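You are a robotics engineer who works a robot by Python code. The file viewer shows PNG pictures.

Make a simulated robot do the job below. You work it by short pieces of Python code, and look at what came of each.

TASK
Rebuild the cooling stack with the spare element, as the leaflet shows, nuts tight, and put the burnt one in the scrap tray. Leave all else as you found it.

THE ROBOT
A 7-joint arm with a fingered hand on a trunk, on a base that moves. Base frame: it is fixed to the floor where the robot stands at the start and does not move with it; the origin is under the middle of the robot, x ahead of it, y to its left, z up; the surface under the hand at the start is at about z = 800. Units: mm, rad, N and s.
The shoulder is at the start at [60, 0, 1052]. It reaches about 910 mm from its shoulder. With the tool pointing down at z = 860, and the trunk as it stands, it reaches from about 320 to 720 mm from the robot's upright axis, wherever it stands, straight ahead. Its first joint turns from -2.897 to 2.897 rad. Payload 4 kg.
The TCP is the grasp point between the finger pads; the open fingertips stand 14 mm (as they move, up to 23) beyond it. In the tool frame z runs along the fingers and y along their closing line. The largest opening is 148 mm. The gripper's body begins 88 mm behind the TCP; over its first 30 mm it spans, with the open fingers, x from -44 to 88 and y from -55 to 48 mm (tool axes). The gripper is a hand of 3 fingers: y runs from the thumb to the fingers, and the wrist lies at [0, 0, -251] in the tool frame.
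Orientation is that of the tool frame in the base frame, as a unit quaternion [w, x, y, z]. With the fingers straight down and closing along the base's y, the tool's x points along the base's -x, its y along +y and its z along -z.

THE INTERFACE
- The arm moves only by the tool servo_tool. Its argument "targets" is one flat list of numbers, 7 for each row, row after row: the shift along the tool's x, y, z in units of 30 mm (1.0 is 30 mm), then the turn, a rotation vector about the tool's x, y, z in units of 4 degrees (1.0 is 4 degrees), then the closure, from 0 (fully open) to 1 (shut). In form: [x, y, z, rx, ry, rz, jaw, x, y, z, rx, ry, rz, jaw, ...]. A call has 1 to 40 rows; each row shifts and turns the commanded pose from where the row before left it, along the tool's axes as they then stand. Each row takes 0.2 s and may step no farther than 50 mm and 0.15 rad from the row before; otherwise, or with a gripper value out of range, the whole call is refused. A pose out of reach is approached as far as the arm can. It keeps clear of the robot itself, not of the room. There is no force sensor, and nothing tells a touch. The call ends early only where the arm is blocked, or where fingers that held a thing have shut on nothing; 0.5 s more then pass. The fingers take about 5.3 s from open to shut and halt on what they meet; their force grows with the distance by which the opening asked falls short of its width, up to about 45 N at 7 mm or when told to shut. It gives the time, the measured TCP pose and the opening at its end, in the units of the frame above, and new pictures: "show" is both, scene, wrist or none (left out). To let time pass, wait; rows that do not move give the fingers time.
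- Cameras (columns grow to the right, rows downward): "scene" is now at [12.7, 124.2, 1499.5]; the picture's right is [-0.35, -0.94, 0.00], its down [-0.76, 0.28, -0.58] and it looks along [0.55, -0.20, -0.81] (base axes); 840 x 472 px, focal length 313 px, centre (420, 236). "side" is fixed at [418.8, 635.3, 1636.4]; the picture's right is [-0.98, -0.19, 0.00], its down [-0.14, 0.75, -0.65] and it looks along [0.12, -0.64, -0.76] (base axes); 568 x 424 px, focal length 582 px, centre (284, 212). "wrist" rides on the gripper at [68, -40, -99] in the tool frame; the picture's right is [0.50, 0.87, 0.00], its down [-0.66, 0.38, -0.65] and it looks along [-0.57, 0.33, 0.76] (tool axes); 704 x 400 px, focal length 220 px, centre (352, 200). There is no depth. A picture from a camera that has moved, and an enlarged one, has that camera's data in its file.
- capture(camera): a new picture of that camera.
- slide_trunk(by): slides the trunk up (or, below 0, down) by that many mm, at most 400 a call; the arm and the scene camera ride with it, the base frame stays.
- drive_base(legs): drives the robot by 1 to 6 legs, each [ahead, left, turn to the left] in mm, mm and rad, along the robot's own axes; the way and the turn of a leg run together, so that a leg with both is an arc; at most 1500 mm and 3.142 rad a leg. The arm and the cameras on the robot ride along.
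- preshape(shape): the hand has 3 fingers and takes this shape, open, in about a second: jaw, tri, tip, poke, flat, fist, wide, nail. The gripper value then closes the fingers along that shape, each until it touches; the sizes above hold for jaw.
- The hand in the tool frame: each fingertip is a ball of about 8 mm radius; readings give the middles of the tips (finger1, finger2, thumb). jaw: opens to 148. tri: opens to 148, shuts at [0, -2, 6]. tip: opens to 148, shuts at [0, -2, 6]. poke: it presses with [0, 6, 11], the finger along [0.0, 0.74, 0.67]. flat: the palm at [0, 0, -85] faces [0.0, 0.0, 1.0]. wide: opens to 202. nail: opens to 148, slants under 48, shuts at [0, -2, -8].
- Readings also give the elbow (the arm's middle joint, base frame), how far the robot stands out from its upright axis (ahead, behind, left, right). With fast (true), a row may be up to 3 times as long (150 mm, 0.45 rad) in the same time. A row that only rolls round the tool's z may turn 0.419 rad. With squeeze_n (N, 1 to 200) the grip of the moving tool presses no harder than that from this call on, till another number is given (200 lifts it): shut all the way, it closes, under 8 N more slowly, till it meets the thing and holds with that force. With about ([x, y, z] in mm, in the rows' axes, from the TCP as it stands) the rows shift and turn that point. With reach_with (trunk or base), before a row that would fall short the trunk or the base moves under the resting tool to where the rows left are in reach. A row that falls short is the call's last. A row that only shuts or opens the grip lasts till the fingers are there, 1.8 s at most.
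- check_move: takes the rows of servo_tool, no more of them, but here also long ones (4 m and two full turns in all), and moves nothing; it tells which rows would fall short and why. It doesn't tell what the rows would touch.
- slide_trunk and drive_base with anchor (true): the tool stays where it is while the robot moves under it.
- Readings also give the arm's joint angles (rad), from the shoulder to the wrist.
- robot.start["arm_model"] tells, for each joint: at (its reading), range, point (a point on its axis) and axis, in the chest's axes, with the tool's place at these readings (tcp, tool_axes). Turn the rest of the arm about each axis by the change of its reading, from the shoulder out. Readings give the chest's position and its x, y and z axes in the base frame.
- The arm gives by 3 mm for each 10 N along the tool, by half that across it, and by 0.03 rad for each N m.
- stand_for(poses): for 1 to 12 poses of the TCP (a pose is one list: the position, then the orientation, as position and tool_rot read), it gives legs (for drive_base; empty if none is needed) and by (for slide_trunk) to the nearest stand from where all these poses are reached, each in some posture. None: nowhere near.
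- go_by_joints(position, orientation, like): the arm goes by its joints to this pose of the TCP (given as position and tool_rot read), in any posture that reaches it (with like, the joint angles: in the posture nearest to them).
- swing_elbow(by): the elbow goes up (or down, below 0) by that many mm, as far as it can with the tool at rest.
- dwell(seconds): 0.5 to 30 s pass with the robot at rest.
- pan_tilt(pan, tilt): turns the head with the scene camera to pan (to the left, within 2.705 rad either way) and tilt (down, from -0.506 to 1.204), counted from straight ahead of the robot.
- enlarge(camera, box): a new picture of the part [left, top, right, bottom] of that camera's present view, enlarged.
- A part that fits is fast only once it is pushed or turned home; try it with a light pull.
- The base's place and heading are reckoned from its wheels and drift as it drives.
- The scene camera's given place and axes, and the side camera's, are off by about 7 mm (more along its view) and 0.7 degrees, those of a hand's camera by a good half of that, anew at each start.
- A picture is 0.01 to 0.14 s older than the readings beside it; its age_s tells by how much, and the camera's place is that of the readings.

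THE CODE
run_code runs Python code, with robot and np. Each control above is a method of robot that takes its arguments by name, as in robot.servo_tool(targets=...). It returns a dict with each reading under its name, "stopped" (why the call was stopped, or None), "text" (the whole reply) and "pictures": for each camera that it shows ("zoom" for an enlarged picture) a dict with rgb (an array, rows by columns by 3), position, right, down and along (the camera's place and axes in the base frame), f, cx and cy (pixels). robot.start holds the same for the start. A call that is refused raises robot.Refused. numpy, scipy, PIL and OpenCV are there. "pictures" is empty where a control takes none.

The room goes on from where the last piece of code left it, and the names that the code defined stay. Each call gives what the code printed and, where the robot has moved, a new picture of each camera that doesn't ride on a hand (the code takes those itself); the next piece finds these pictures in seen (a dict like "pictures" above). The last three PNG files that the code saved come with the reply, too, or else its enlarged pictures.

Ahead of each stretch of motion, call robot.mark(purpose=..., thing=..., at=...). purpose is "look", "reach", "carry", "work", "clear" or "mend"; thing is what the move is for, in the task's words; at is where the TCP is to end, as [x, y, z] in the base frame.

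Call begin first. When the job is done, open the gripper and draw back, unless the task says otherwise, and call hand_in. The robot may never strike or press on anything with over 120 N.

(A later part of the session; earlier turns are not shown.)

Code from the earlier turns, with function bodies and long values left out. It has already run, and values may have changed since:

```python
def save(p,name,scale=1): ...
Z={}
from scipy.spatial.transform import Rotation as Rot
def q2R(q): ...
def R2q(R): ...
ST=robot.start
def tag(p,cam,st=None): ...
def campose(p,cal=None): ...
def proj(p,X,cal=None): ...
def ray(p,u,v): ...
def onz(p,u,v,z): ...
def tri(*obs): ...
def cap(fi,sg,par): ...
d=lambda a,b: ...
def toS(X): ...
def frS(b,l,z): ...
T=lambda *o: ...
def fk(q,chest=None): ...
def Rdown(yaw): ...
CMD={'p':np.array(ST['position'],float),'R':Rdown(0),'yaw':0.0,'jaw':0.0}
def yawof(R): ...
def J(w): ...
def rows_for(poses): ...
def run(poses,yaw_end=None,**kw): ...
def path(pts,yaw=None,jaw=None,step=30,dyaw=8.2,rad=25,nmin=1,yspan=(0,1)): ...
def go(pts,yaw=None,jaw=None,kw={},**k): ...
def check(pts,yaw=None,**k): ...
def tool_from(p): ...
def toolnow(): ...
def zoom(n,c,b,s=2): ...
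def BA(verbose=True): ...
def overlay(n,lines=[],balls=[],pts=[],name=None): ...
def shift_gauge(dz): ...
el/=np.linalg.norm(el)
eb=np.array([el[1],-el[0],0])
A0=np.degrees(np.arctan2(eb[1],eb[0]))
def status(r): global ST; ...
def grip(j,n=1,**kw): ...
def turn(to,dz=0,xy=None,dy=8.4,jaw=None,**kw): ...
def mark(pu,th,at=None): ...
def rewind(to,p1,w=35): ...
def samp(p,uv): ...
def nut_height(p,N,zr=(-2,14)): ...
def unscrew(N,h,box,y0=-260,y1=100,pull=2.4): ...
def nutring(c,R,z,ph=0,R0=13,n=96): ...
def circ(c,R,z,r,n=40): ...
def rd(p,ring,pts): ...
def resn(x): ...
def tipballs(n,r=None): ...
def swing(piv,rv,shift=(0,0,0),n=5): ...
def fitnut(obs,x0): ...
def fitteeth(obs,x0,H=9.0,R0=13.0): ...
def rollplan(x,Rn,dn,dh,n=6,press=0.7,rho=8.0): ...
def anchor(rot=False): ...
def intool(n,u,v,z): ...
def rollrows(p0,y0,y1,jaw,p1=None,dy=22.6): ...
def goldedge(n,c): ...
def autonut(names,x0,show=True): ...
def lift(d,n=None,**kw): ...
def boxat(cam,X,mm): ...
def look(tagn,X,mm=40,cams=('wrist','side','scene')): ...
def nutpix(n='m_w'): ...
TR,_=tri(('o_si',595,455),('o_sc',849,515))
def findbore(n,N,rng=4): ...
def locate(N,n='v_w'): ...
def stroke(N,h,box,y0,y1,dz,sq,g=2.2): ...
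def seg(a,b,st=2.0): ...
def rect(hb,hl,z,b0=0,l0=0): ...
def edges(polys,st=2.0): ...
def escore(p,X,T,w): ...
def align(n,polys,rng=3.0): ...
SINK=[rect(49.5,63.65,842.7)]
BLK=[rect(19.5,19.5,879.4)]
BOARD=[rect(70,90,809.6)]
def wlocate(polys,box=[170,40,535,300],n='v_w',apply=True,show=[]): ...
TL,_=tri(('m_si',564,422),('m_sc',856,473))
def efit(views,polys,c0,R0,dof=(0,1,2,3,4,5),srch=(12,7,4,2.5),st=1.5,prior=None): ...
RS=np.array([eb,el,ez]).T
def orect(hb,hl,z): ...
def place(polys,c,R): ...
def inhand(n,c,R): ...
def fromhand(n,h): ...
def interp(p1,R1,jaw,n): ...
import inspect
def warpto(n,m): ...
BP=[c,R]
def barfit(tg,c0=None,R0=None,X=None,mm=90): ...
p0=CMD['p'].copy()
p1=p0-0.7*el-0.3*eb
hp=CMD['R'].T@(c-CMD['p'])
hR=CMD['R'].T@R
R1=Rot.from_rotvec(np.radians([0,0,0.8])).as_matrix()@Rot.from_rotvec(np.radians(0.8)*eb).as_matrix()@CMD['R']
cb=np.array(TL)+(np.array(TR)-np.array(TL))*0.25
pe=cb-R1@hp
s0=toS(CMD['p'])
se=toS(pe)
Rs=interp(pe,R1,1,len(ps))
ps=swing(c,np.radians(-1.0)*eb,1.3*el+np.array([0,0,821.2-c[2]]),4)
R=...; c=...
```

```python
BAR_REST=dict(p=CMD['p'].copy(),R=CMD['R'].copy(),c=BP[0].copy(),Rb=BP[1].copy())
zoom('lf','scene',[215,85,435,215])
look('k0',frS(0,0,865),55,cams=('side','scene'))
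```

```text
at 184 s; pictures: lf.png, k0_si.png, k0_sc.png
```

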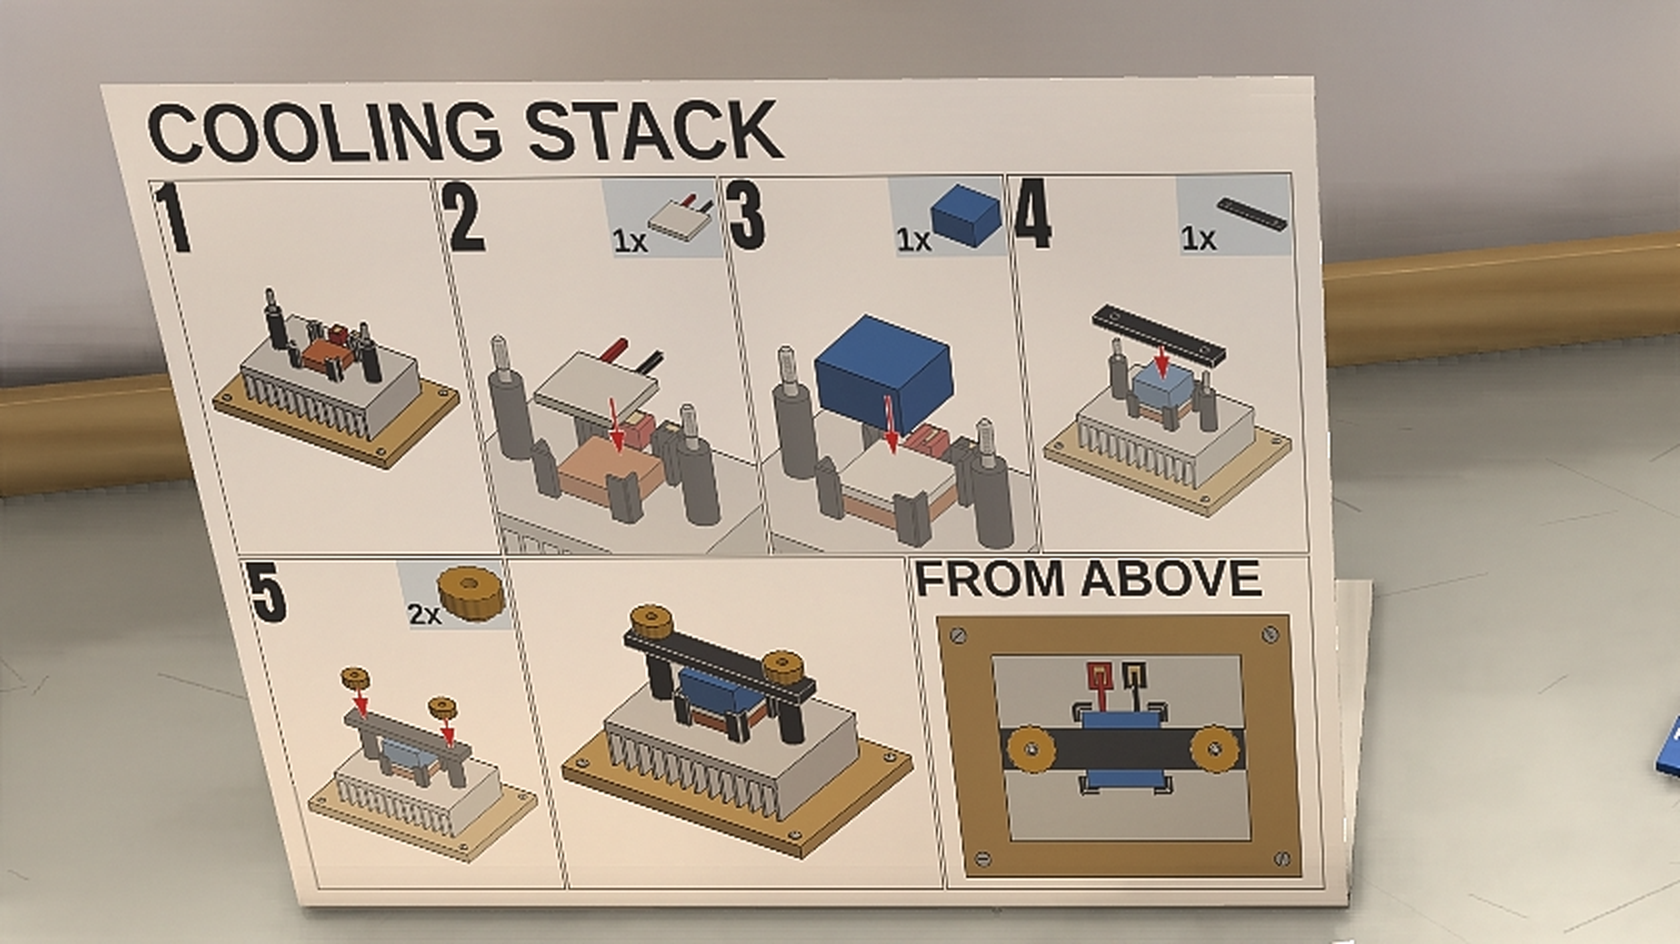

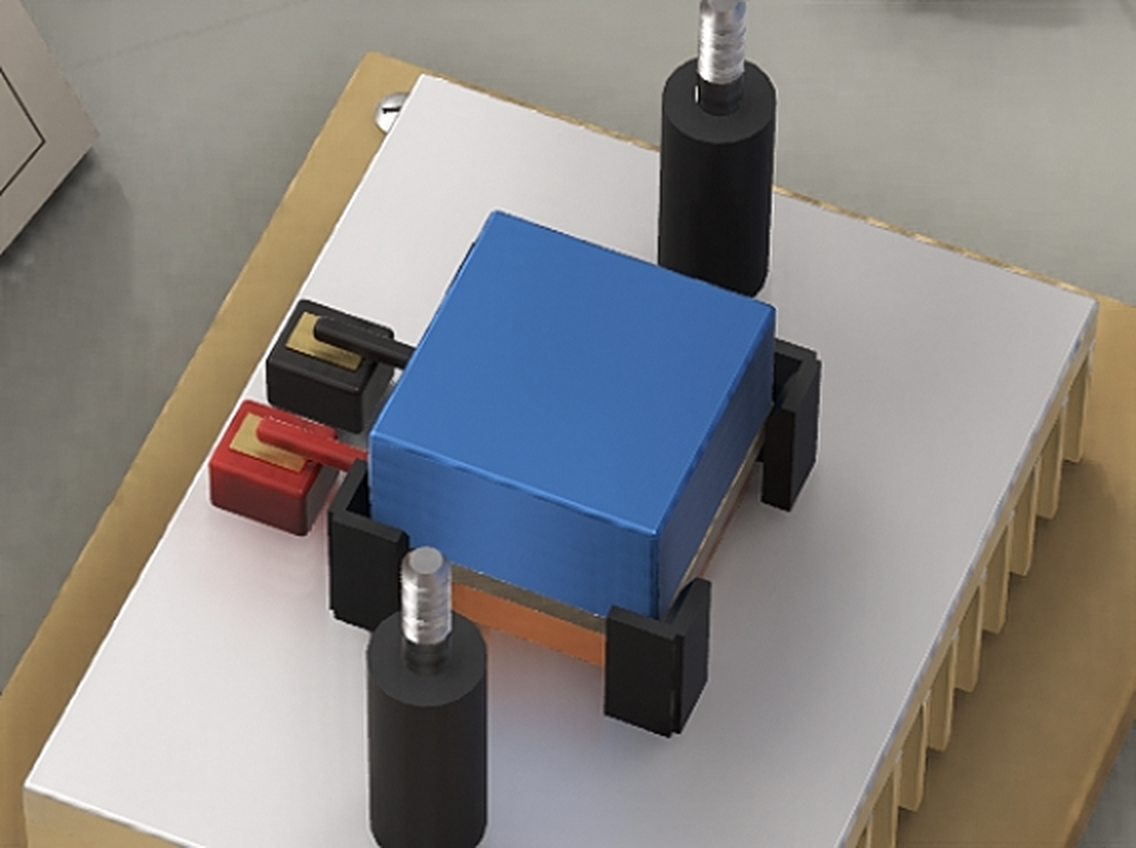

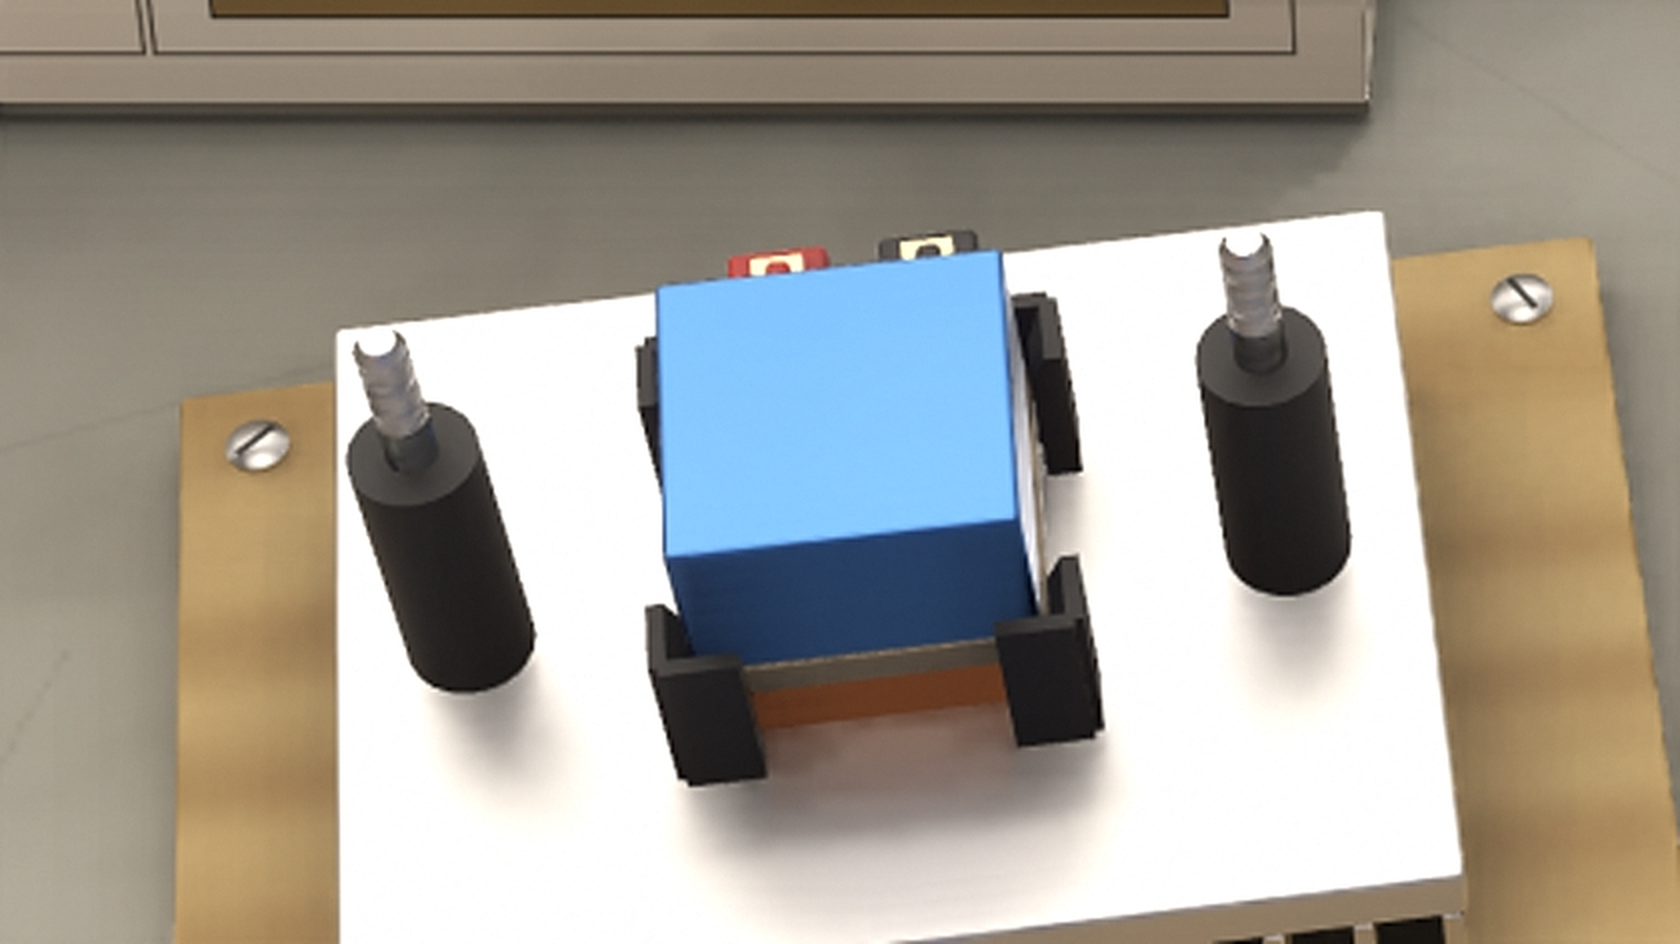

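```python
BLKM=[orect(19.5,19.5,0)]
cB,RB=efit(['k0_si','k0_sc'],BLKM,frS(0,0,879.4),RS,dof=(0,1,2,5))
for nm,a,b in [('blk FL',(657,532),(666,554)),('blk FR',(775,307),(1014,519)),('blk BR',(495,209),(1001,251)),('blk BL',(370,432),(657,288))]:
    X,e=tri(('k0_si',*a),('k0_sc',*b)); print(nm,toS(X),e)
zoom('g1','side',boxat('side',frS(-10,10,858),30)); zoom('g2','scene',boxat('scene',frS(-10,0,858),30))
look('f0',CMD['p']+[0,0,35],65,cams=('side',))
print(ST.keys() if isinstance(ST,dict) else ST)
```

```text
fit S [  0.5   0.5 879.5] base [513.6  75.1 879.5] rot(b,l,z) [ 0.   0.  -0.4] inl 182 / 211
blk FL [-19.1  20.  880.3] [0.09, 0.09]
blk FR [-19.5 -18.8 879.8] [0.0, 0.0]
blk BR [ 19.9 -19.6 879.2] [0.0, 0.0]
blk BL [ 20.2  19.8 879.6] [0.11, 0.11]
dict_keys(['stopped', 'text', 'time_s', 'position', 'tool_rot', 'grip_width', 'shape', 'fingertips', 'joint angles', 'elbow', "joints allow a turn about the tool's z of", 'trunk travel left (down, up)', 'robot x, y, heading', 'stands out', 'chest position', 'chest axes', 'head pan, tilt', 'pictures'])
at 184 s; pictures: g1.png, g2.png, f0_si.png
```

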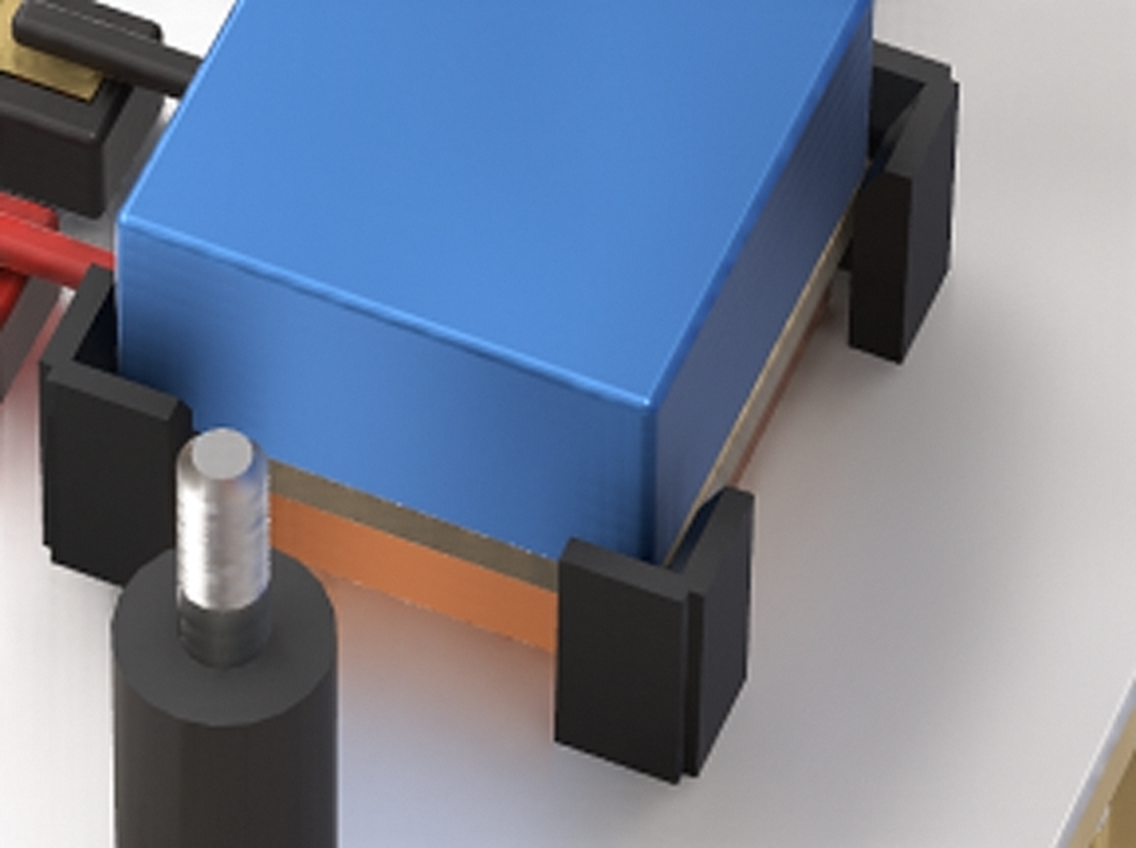

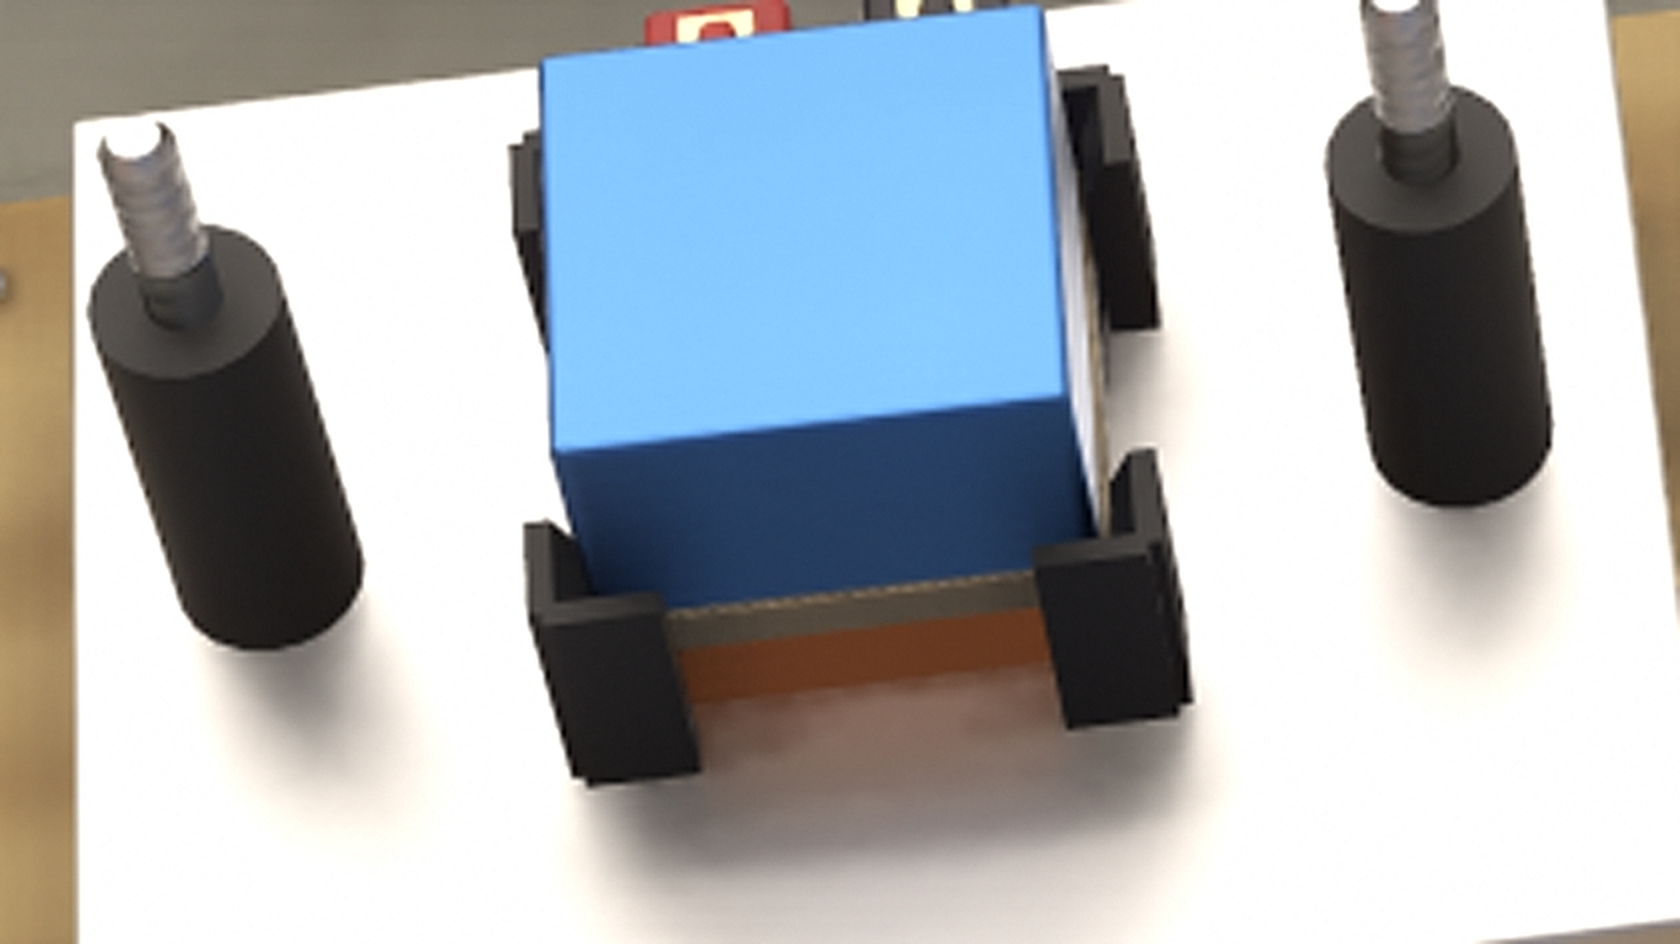

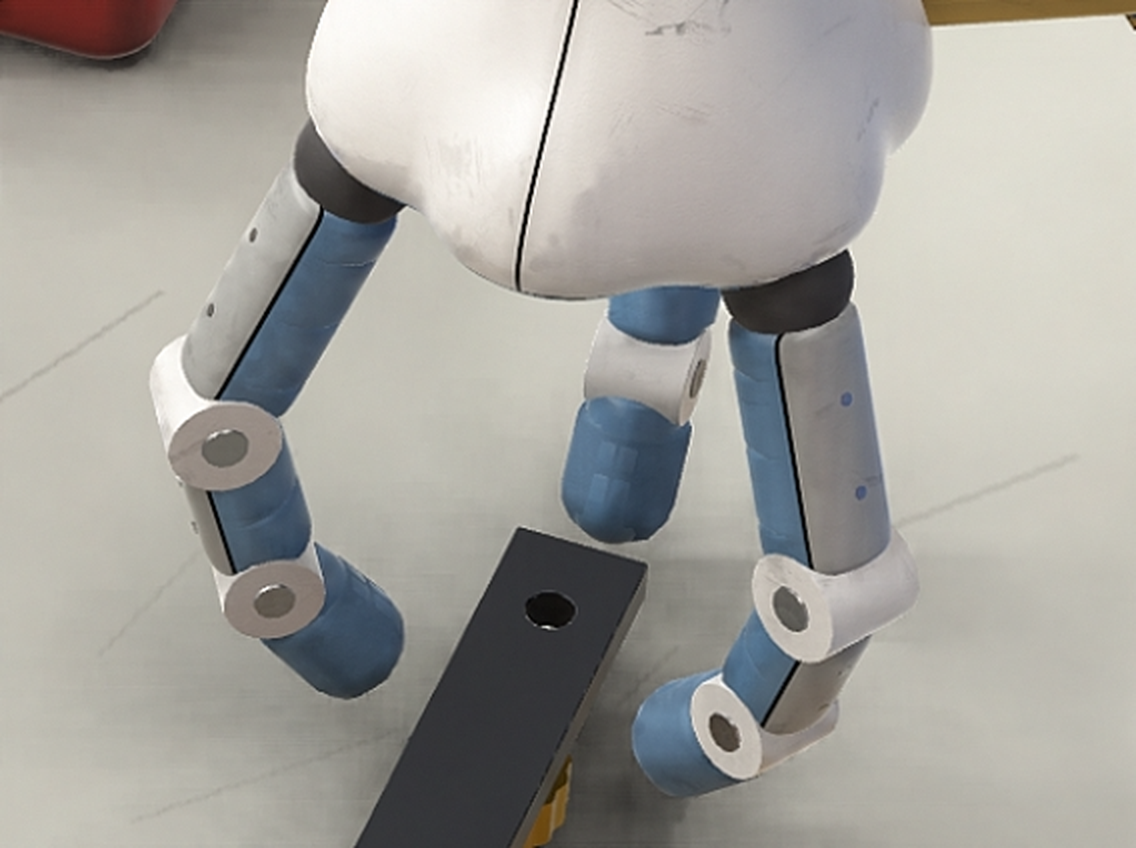

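```python
for n,nm,uv in [('g1','FL left gapend',(555,741)),('g1','FL left corner',(678,783)),('g1','FL front corner',(697,776)),('g1','FL front gapend',(747,675)),('g1','FR front gapend',(900,363)),('g1','FR front inner',(850,343)),('g2','FL front gapend',(703,770)),('g2','FL fc',(588,786)),('g2','FR gapend',(1067,729)),('g2','FR fc',(1178,714)),('g2','BR right gapend',(1161,327))]:
    print(n,nm,toS(onz(n,*uv,842.7)))
for nm,a,b in [('FL top front gapend outer',(754,494),(665,610)),('FL top left gapend outer',(558,561),(524,525)),('FL top left gapend inner',(571,538),(551,522)),('FL top inner corner',(668,568),(556,600)),('FR top front gapend outer',(910,178),(1037,568))]:
    X,e=tri(('g1',*a),('g2',*b)); print(nm,toS(X),e)
def onplane(n,u,v,P0,N):
    o,d=ray(n,u,v); return o+d*((P0-o)@N)/(d@N)
for nm,uv in [('el top',(860,590)),('el bot',(866,628)),('cu bot',(872,682))]: print(nm,toS(onplane('g2',*uv,frS(-20,0,0),eb)))
for nm,uv in [('el top',(420,510)),('el bot',(420,544)),('cu bot',(420,606))]: print(nm,toS(onplane('g1',*uv,frS(0,20,0),el)))
p=Z['c7_w']
def tf(X):
    x=CMD['R'].T@(X-CMD['p']); return x.round(1)
for nm,obs,dr in [('f2 distal',[('f0_si',273,601),('c7_sc',905,268)],(-.866,.5)),('f2 mid',[('f0_si',224,448),('c7_sc',892,122)],(-.866,.5)),('th distal',[('c7_w',98,241),('c7_sc',1333,401)],(0,-1))]:
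    X,e=tri(*obs); x=tf(X); print(nm,x,e,'along',round(x[:2]@dr,1),'perp',round(x[0]*dr[1]-x[1]*dr[0],1))
print(ST['fingertips'])
```

```text
g1 FL left gapend [-14.5  24.4 842.7]
g1 FL left corner [-23.6  24.2 842.7]
g1 FL front corner [-24.6  23.1 842.7]
g1 FL front gapend [-24.6  14.  842.7]
g1 FR front gapend [-24.6 -14.9 842.7]
g1 FR front inner [-20.7 -15.1 842.7]
g2 FL front gapend [-23.8  14.5 842.7]
g2 FL fc [-24.   23.6 842.7]
g2 FR gapend [-24.1 -14.4 842.7]
g2 FR fc [-24.  -23.3 842.7]
g2 BR right gapend [ 15.  -24.6 842.7]
FL top front gapend outer [-24.5  14.2 865. ] [0.21, 0.21]
FL top left gapend outer [-14.5  24.7 865. ] [0.05, 0.05]
FL top left gapend inner [-14.6  22.6 865. ] [0.08, 0.08]
FL top inner corner [-21.8  22.4 864.9] [0.19, 0.19]
FR top front gapend outer [-24.6 -14.7 864.9] [0.05, 0.05]
el top [-20.   -0.4 858.8]
el bot [-20.   -0.2 853.7]
cu bot [-20.    0.3 846.5]
el top [ -2.4  20.  857.9]
el bot [ -2.4  20.  853.8]
cu bot [ -2.5  20.  846.4]
f2 distal [-36.8  30.7 -10.6] [0.15, 0.15] along 47.2 perp 8.2
f2 mid [-44.9  35.9 -43.3] [0.3, 0.3] along 56.8 perp 8.6
th distal [  6.3 -42.2 -12.2] [0.33, 0.33] along 42.2 perp -6.3
[[27.3, 16.1, 6.0], [-28.3, 16.0, 6.1], [-0.5, -31.4, 5.7]]
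at 184 s; pictures: none, as the robot has not moved
```

```python
YB=A0-90
B0=-8.9
mark('reach','blue block',frS(B0,0.5,878))
CMD['yaw']=A0+0.8
s=toS(CMD['p'])
ps,y=path([frS(s[0],s[1],880),frS(2,-130,935),frS(B0,0.5,935),frS(B0,0.5,902)],YB,J(56),step=32,rad=40,yspan=(0.17,0.85))
run(ps,y)
GUIDES=[[frS(sb*b_,sl*l_,865) for b_,l_ in ((14.5,22.4),(14.5,24.5),(24.5,24.5),(24.5,14.5),(22.4,14.5),(22.4,22.4),(14.5,22.4))] for sb in (1,-1) for sl in (1,-1)]
POSTS=[[frS(7.5*np.cos(t),sl*48+7.5*np.sin(t),879) for t in np.linspace(0,2*np.pi,25)] for sl in (1,-1)]
print(type(SINK),len(SINK),type(BLK),len(BLK))
BLKN=place(BLKM,cB,RB)
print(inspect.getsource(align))
```

```text
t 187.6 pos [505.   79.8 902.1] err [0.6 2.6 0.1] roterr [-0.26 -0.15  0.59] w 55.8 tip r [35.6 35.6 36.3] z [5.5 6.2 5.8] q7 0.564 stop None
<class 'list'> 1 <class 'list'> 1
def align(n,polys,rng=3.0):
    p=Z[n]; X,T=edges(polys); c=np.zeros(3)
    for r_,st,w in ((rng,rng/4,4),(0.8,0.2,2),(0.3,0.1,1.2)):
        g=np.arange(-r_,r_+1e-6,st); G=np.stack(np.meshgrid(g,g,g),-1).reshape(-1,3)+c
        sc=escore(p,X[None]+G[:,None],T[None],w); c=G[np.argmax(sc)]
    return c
at 188 s; pictures: scene, side
```

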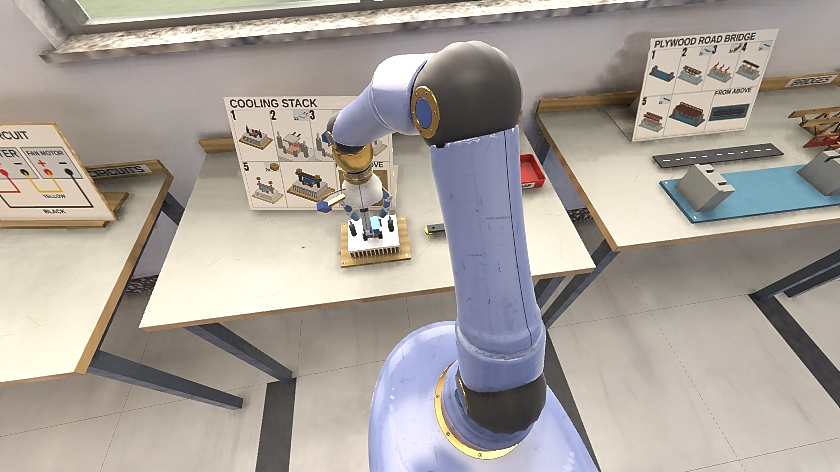

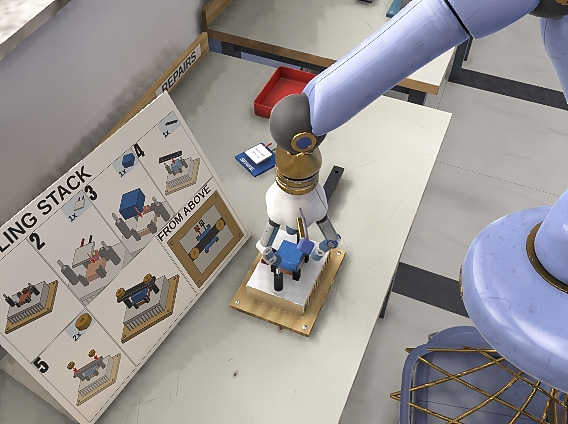

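```python
look('k1',frS(0,0,885),65,cams=('side','scene'))
e=wlocate(SINK+BOARD+BLKN+POSTS,apply=False,show=GUIDES)
```

```text
seen: hand [504.5  78.  902.2] S [ -8.9   1.3 902.2] corr [0.1 0.8 0.2] vs reading [-0.5 -1.8  0.1]
at 188 s; pictures: k1_si.png, k1_sc.png, v_w.png
```

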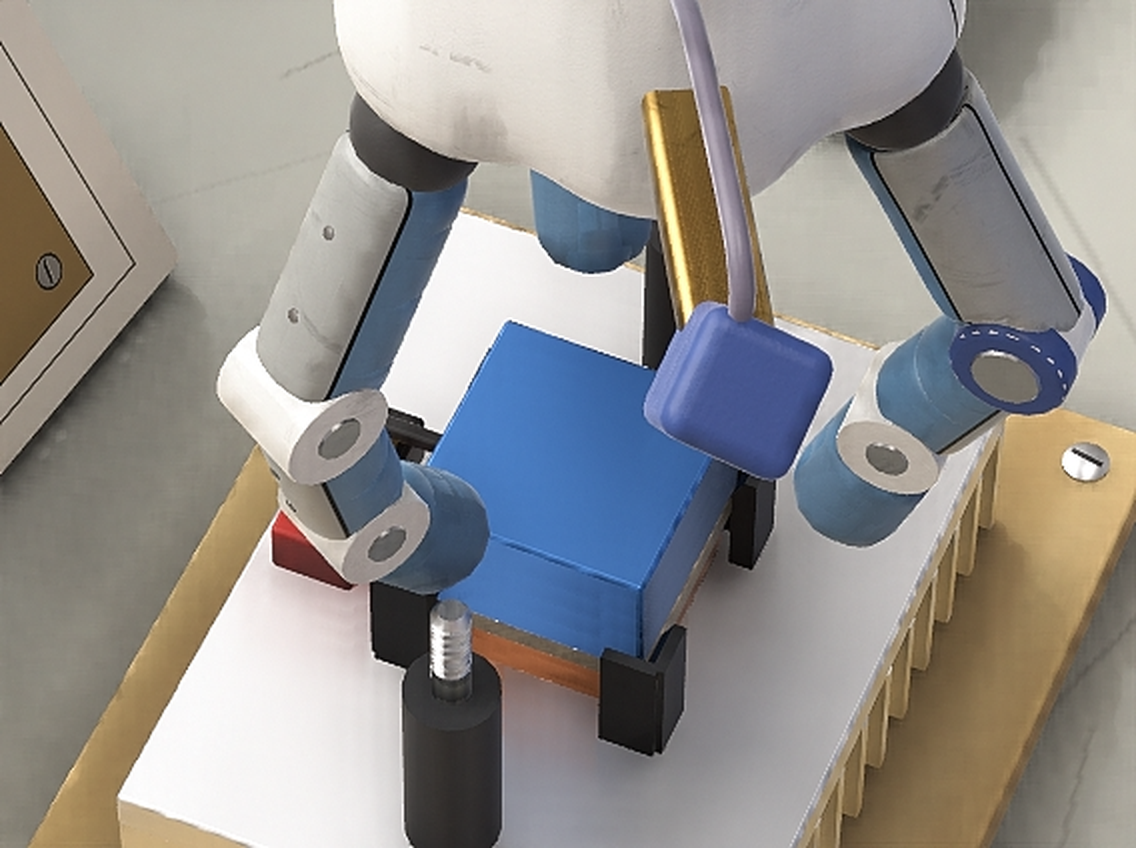

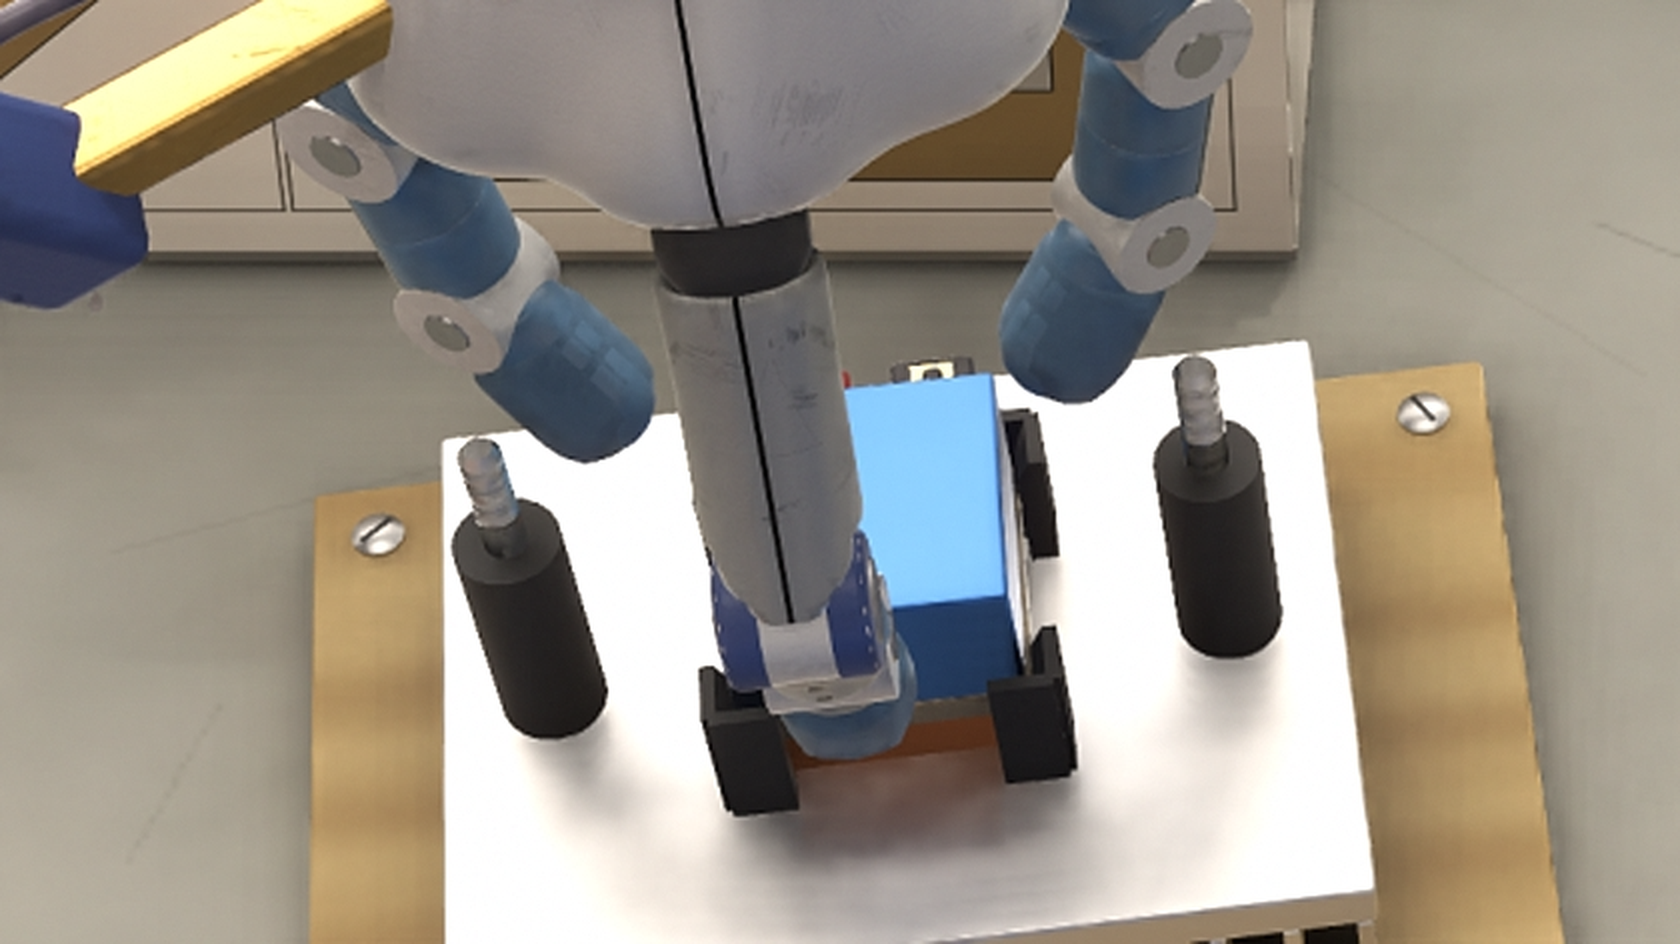

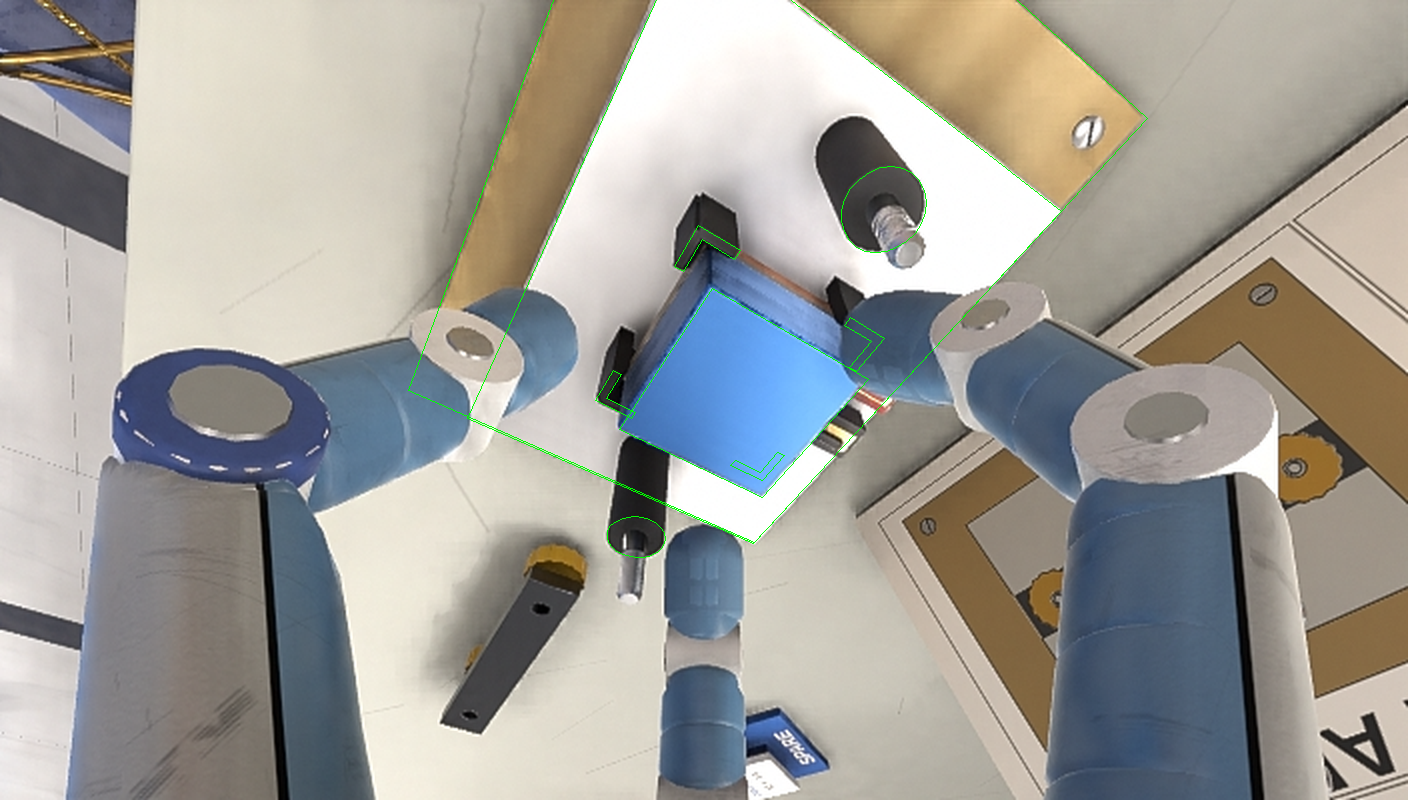

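```python
CMD['p']=CMD['p']+e
mark('reach','blue block',frS(B0,0.5,878))
go([frS(B0,0.5,878)],step=9)
zoom('k2_w','wrist',[270,120,470,260])
grip(1,1,squeeze_n=8); print(ST['fingertips'])
look('k3',frS(0,0,880),65,cams=('side','scene'))
zoom('k3_w','wrist',[250,110,480,250])
```

```text
t 188.7 pos [503.9  78.1 878.7] err [-0.5  1.   0.7] roterr [-0.1  -0.11  0.64] w 55.8 tip r [35.6 35.6 36.3] z [5.5 6.2 5.8] q7 0.574 stop None
t 190.8 pos [503.7  78.  878.5] err [-0.7  0.8  0.5] roterr [-0.11 -0.14  0.64] w 31.3 tip r [28.9 28.5 16.3] z [6.2 6.  4.9] q7 0.576 stop None
[[25.0, 14.4, 6.2], [-25.2, 13.4, 6.0], [0.2, -16.3, 4.9]]
at 191 s; pictures: scene, side, k3_si.png, k3_sc.png, k3_w.png
```

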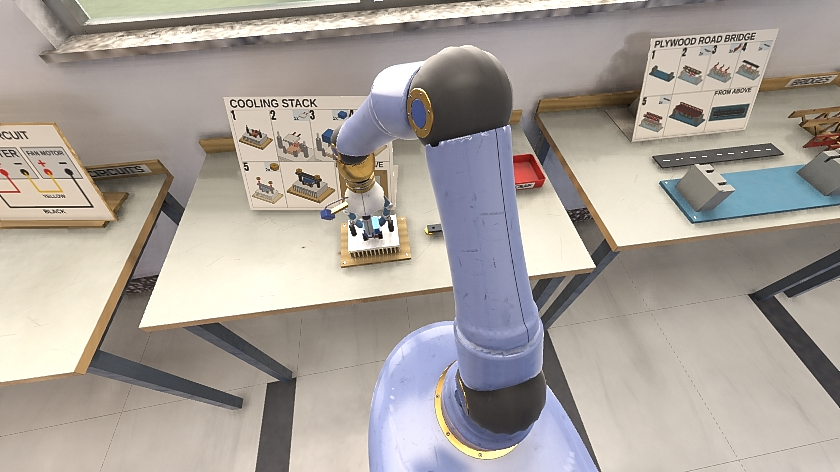

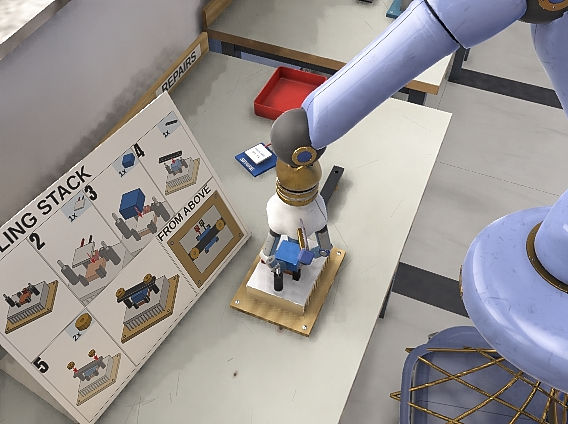

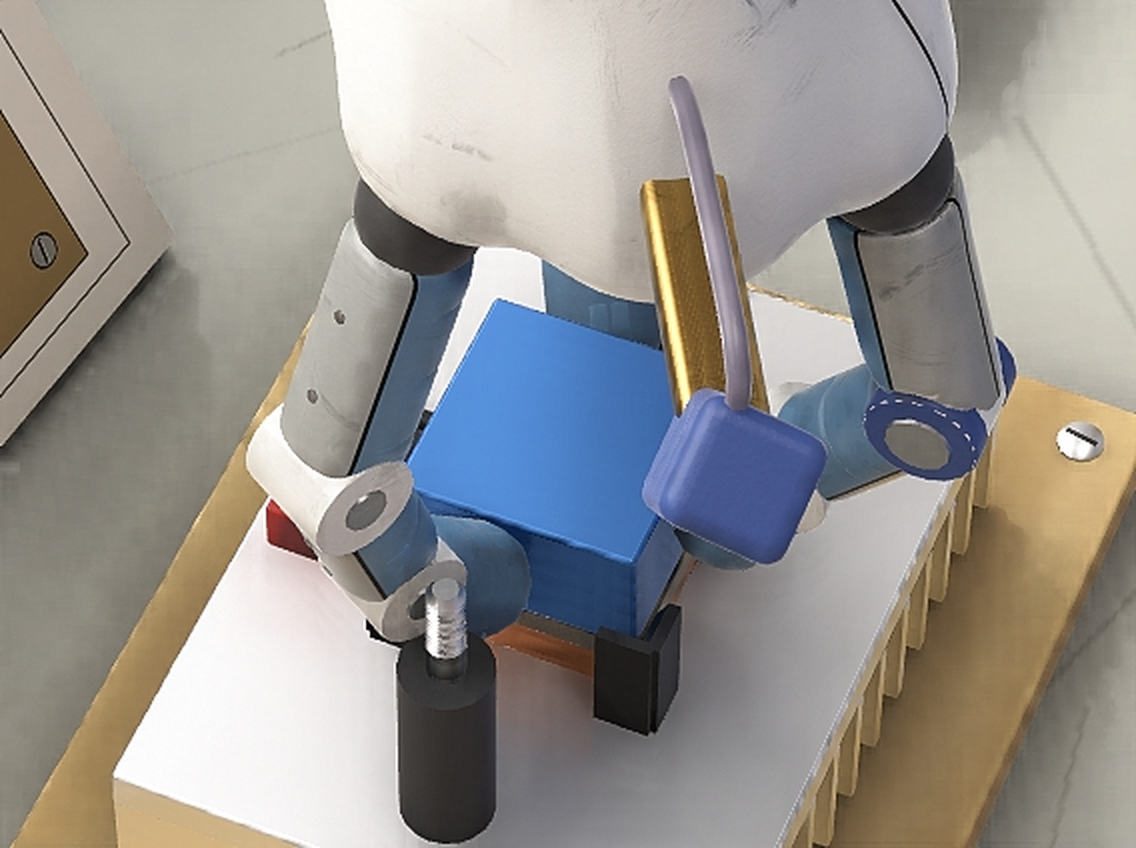

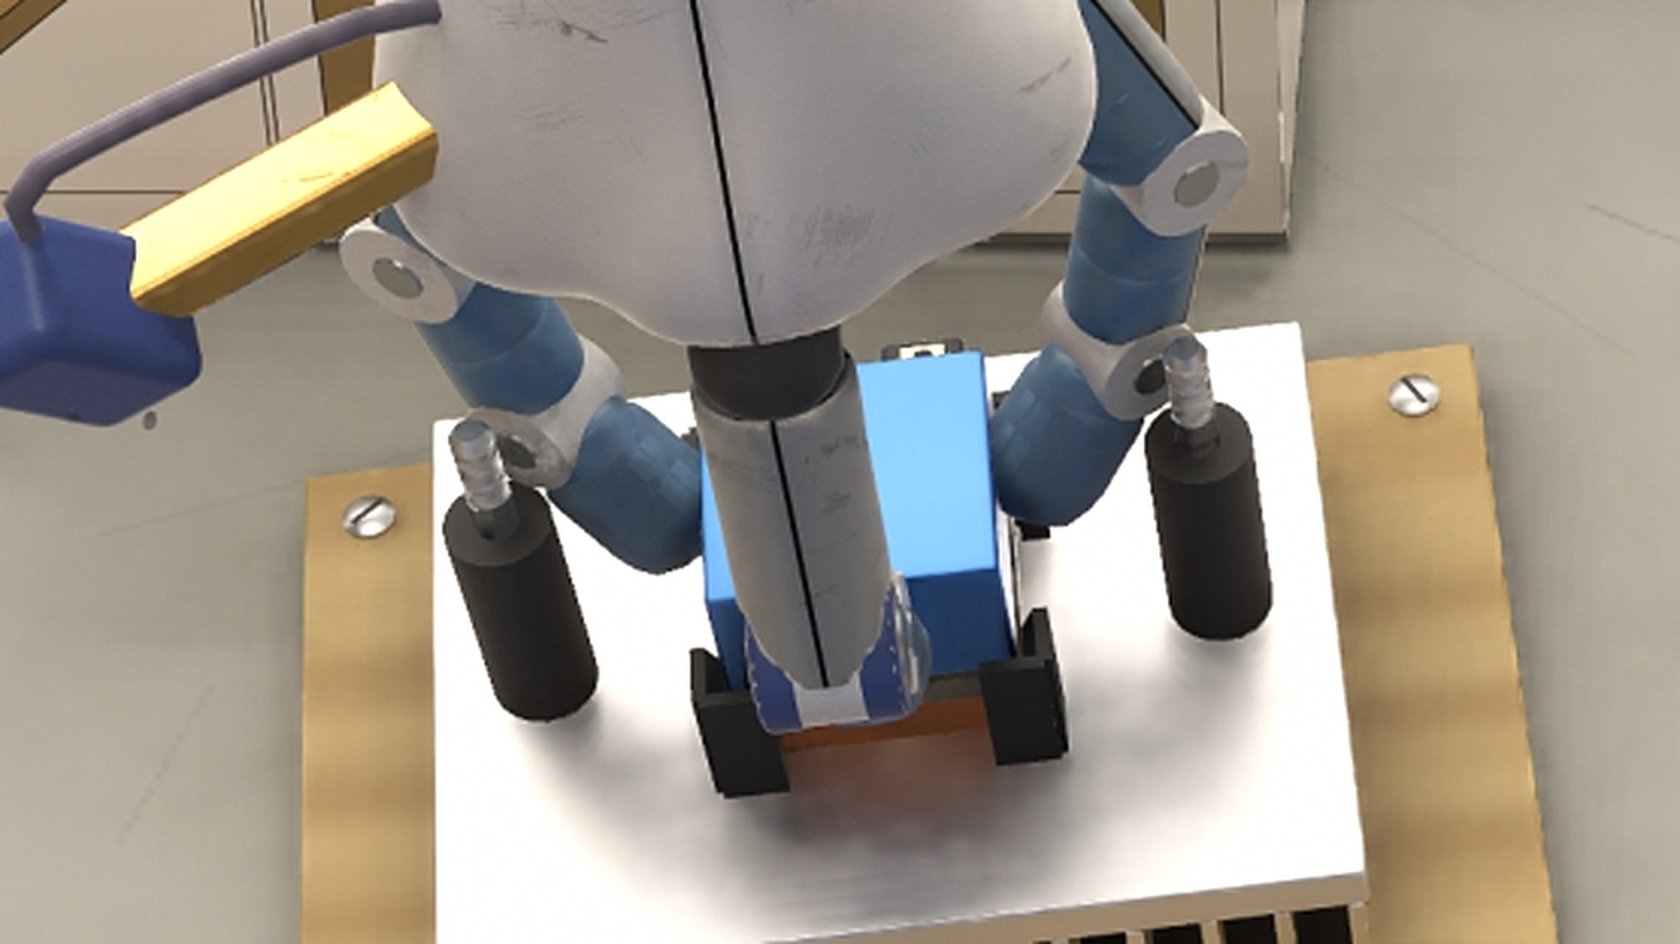

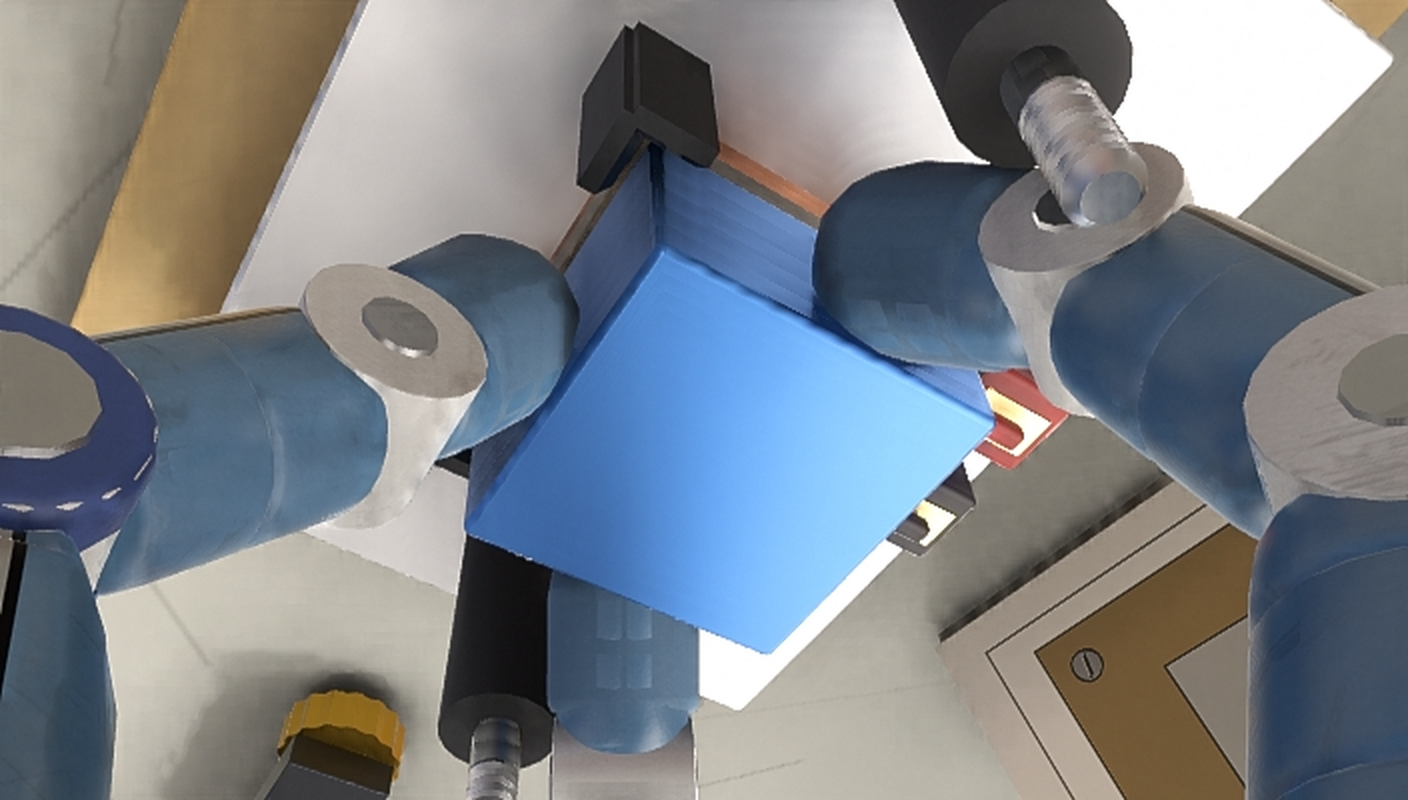

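```python
cB1,RB1=efit(['k3_si','k3_sc'],BLKM,cB,RB,dof=(0,1,2,5))
BLK_PLACE=frS(-10,140,879.5-57.5)
mark('carry','blue block',frS(-10+B0,140,820.7))
p1=CMD['p']-0.8*eb
run([(p1+[0,0,z],CMD['R'],1) for z in (1,3,6,10,14)])
look('k4',frS(0,0,880),65,cams=('side','scene'))
zoom('k4_w','wrist',[250,110,480,250])
cB2,RB2=efit(['k4_si','k4_sc'],BLKM,cB+[0,0,14],RB)
```

```text
fit S [  1.3   0.4 879.8] base [514.3  74.9 879.8] rot(b,l,z) [ 0.  0. -0.] inl 142 / 171
t 192.3 pos [502.7  76.8 892. ] err [-0.9 -0.5  0. ] roterr [-0.14 -0.12  0.53] w 31.2 tip r [28.9 28.3 14.6] z [6.2 5.3 5.1] q7 0.564 stop None
  fit S [  1.6  -0.3 893.5] base [514.4  74.1 893.5] rot(b,l,z) [-0.6  2.1 -0.6] inl 153 / 178
at 192 s; pictures: scene, side, k4_si.png, k4_sc.png, k4_w.png
```

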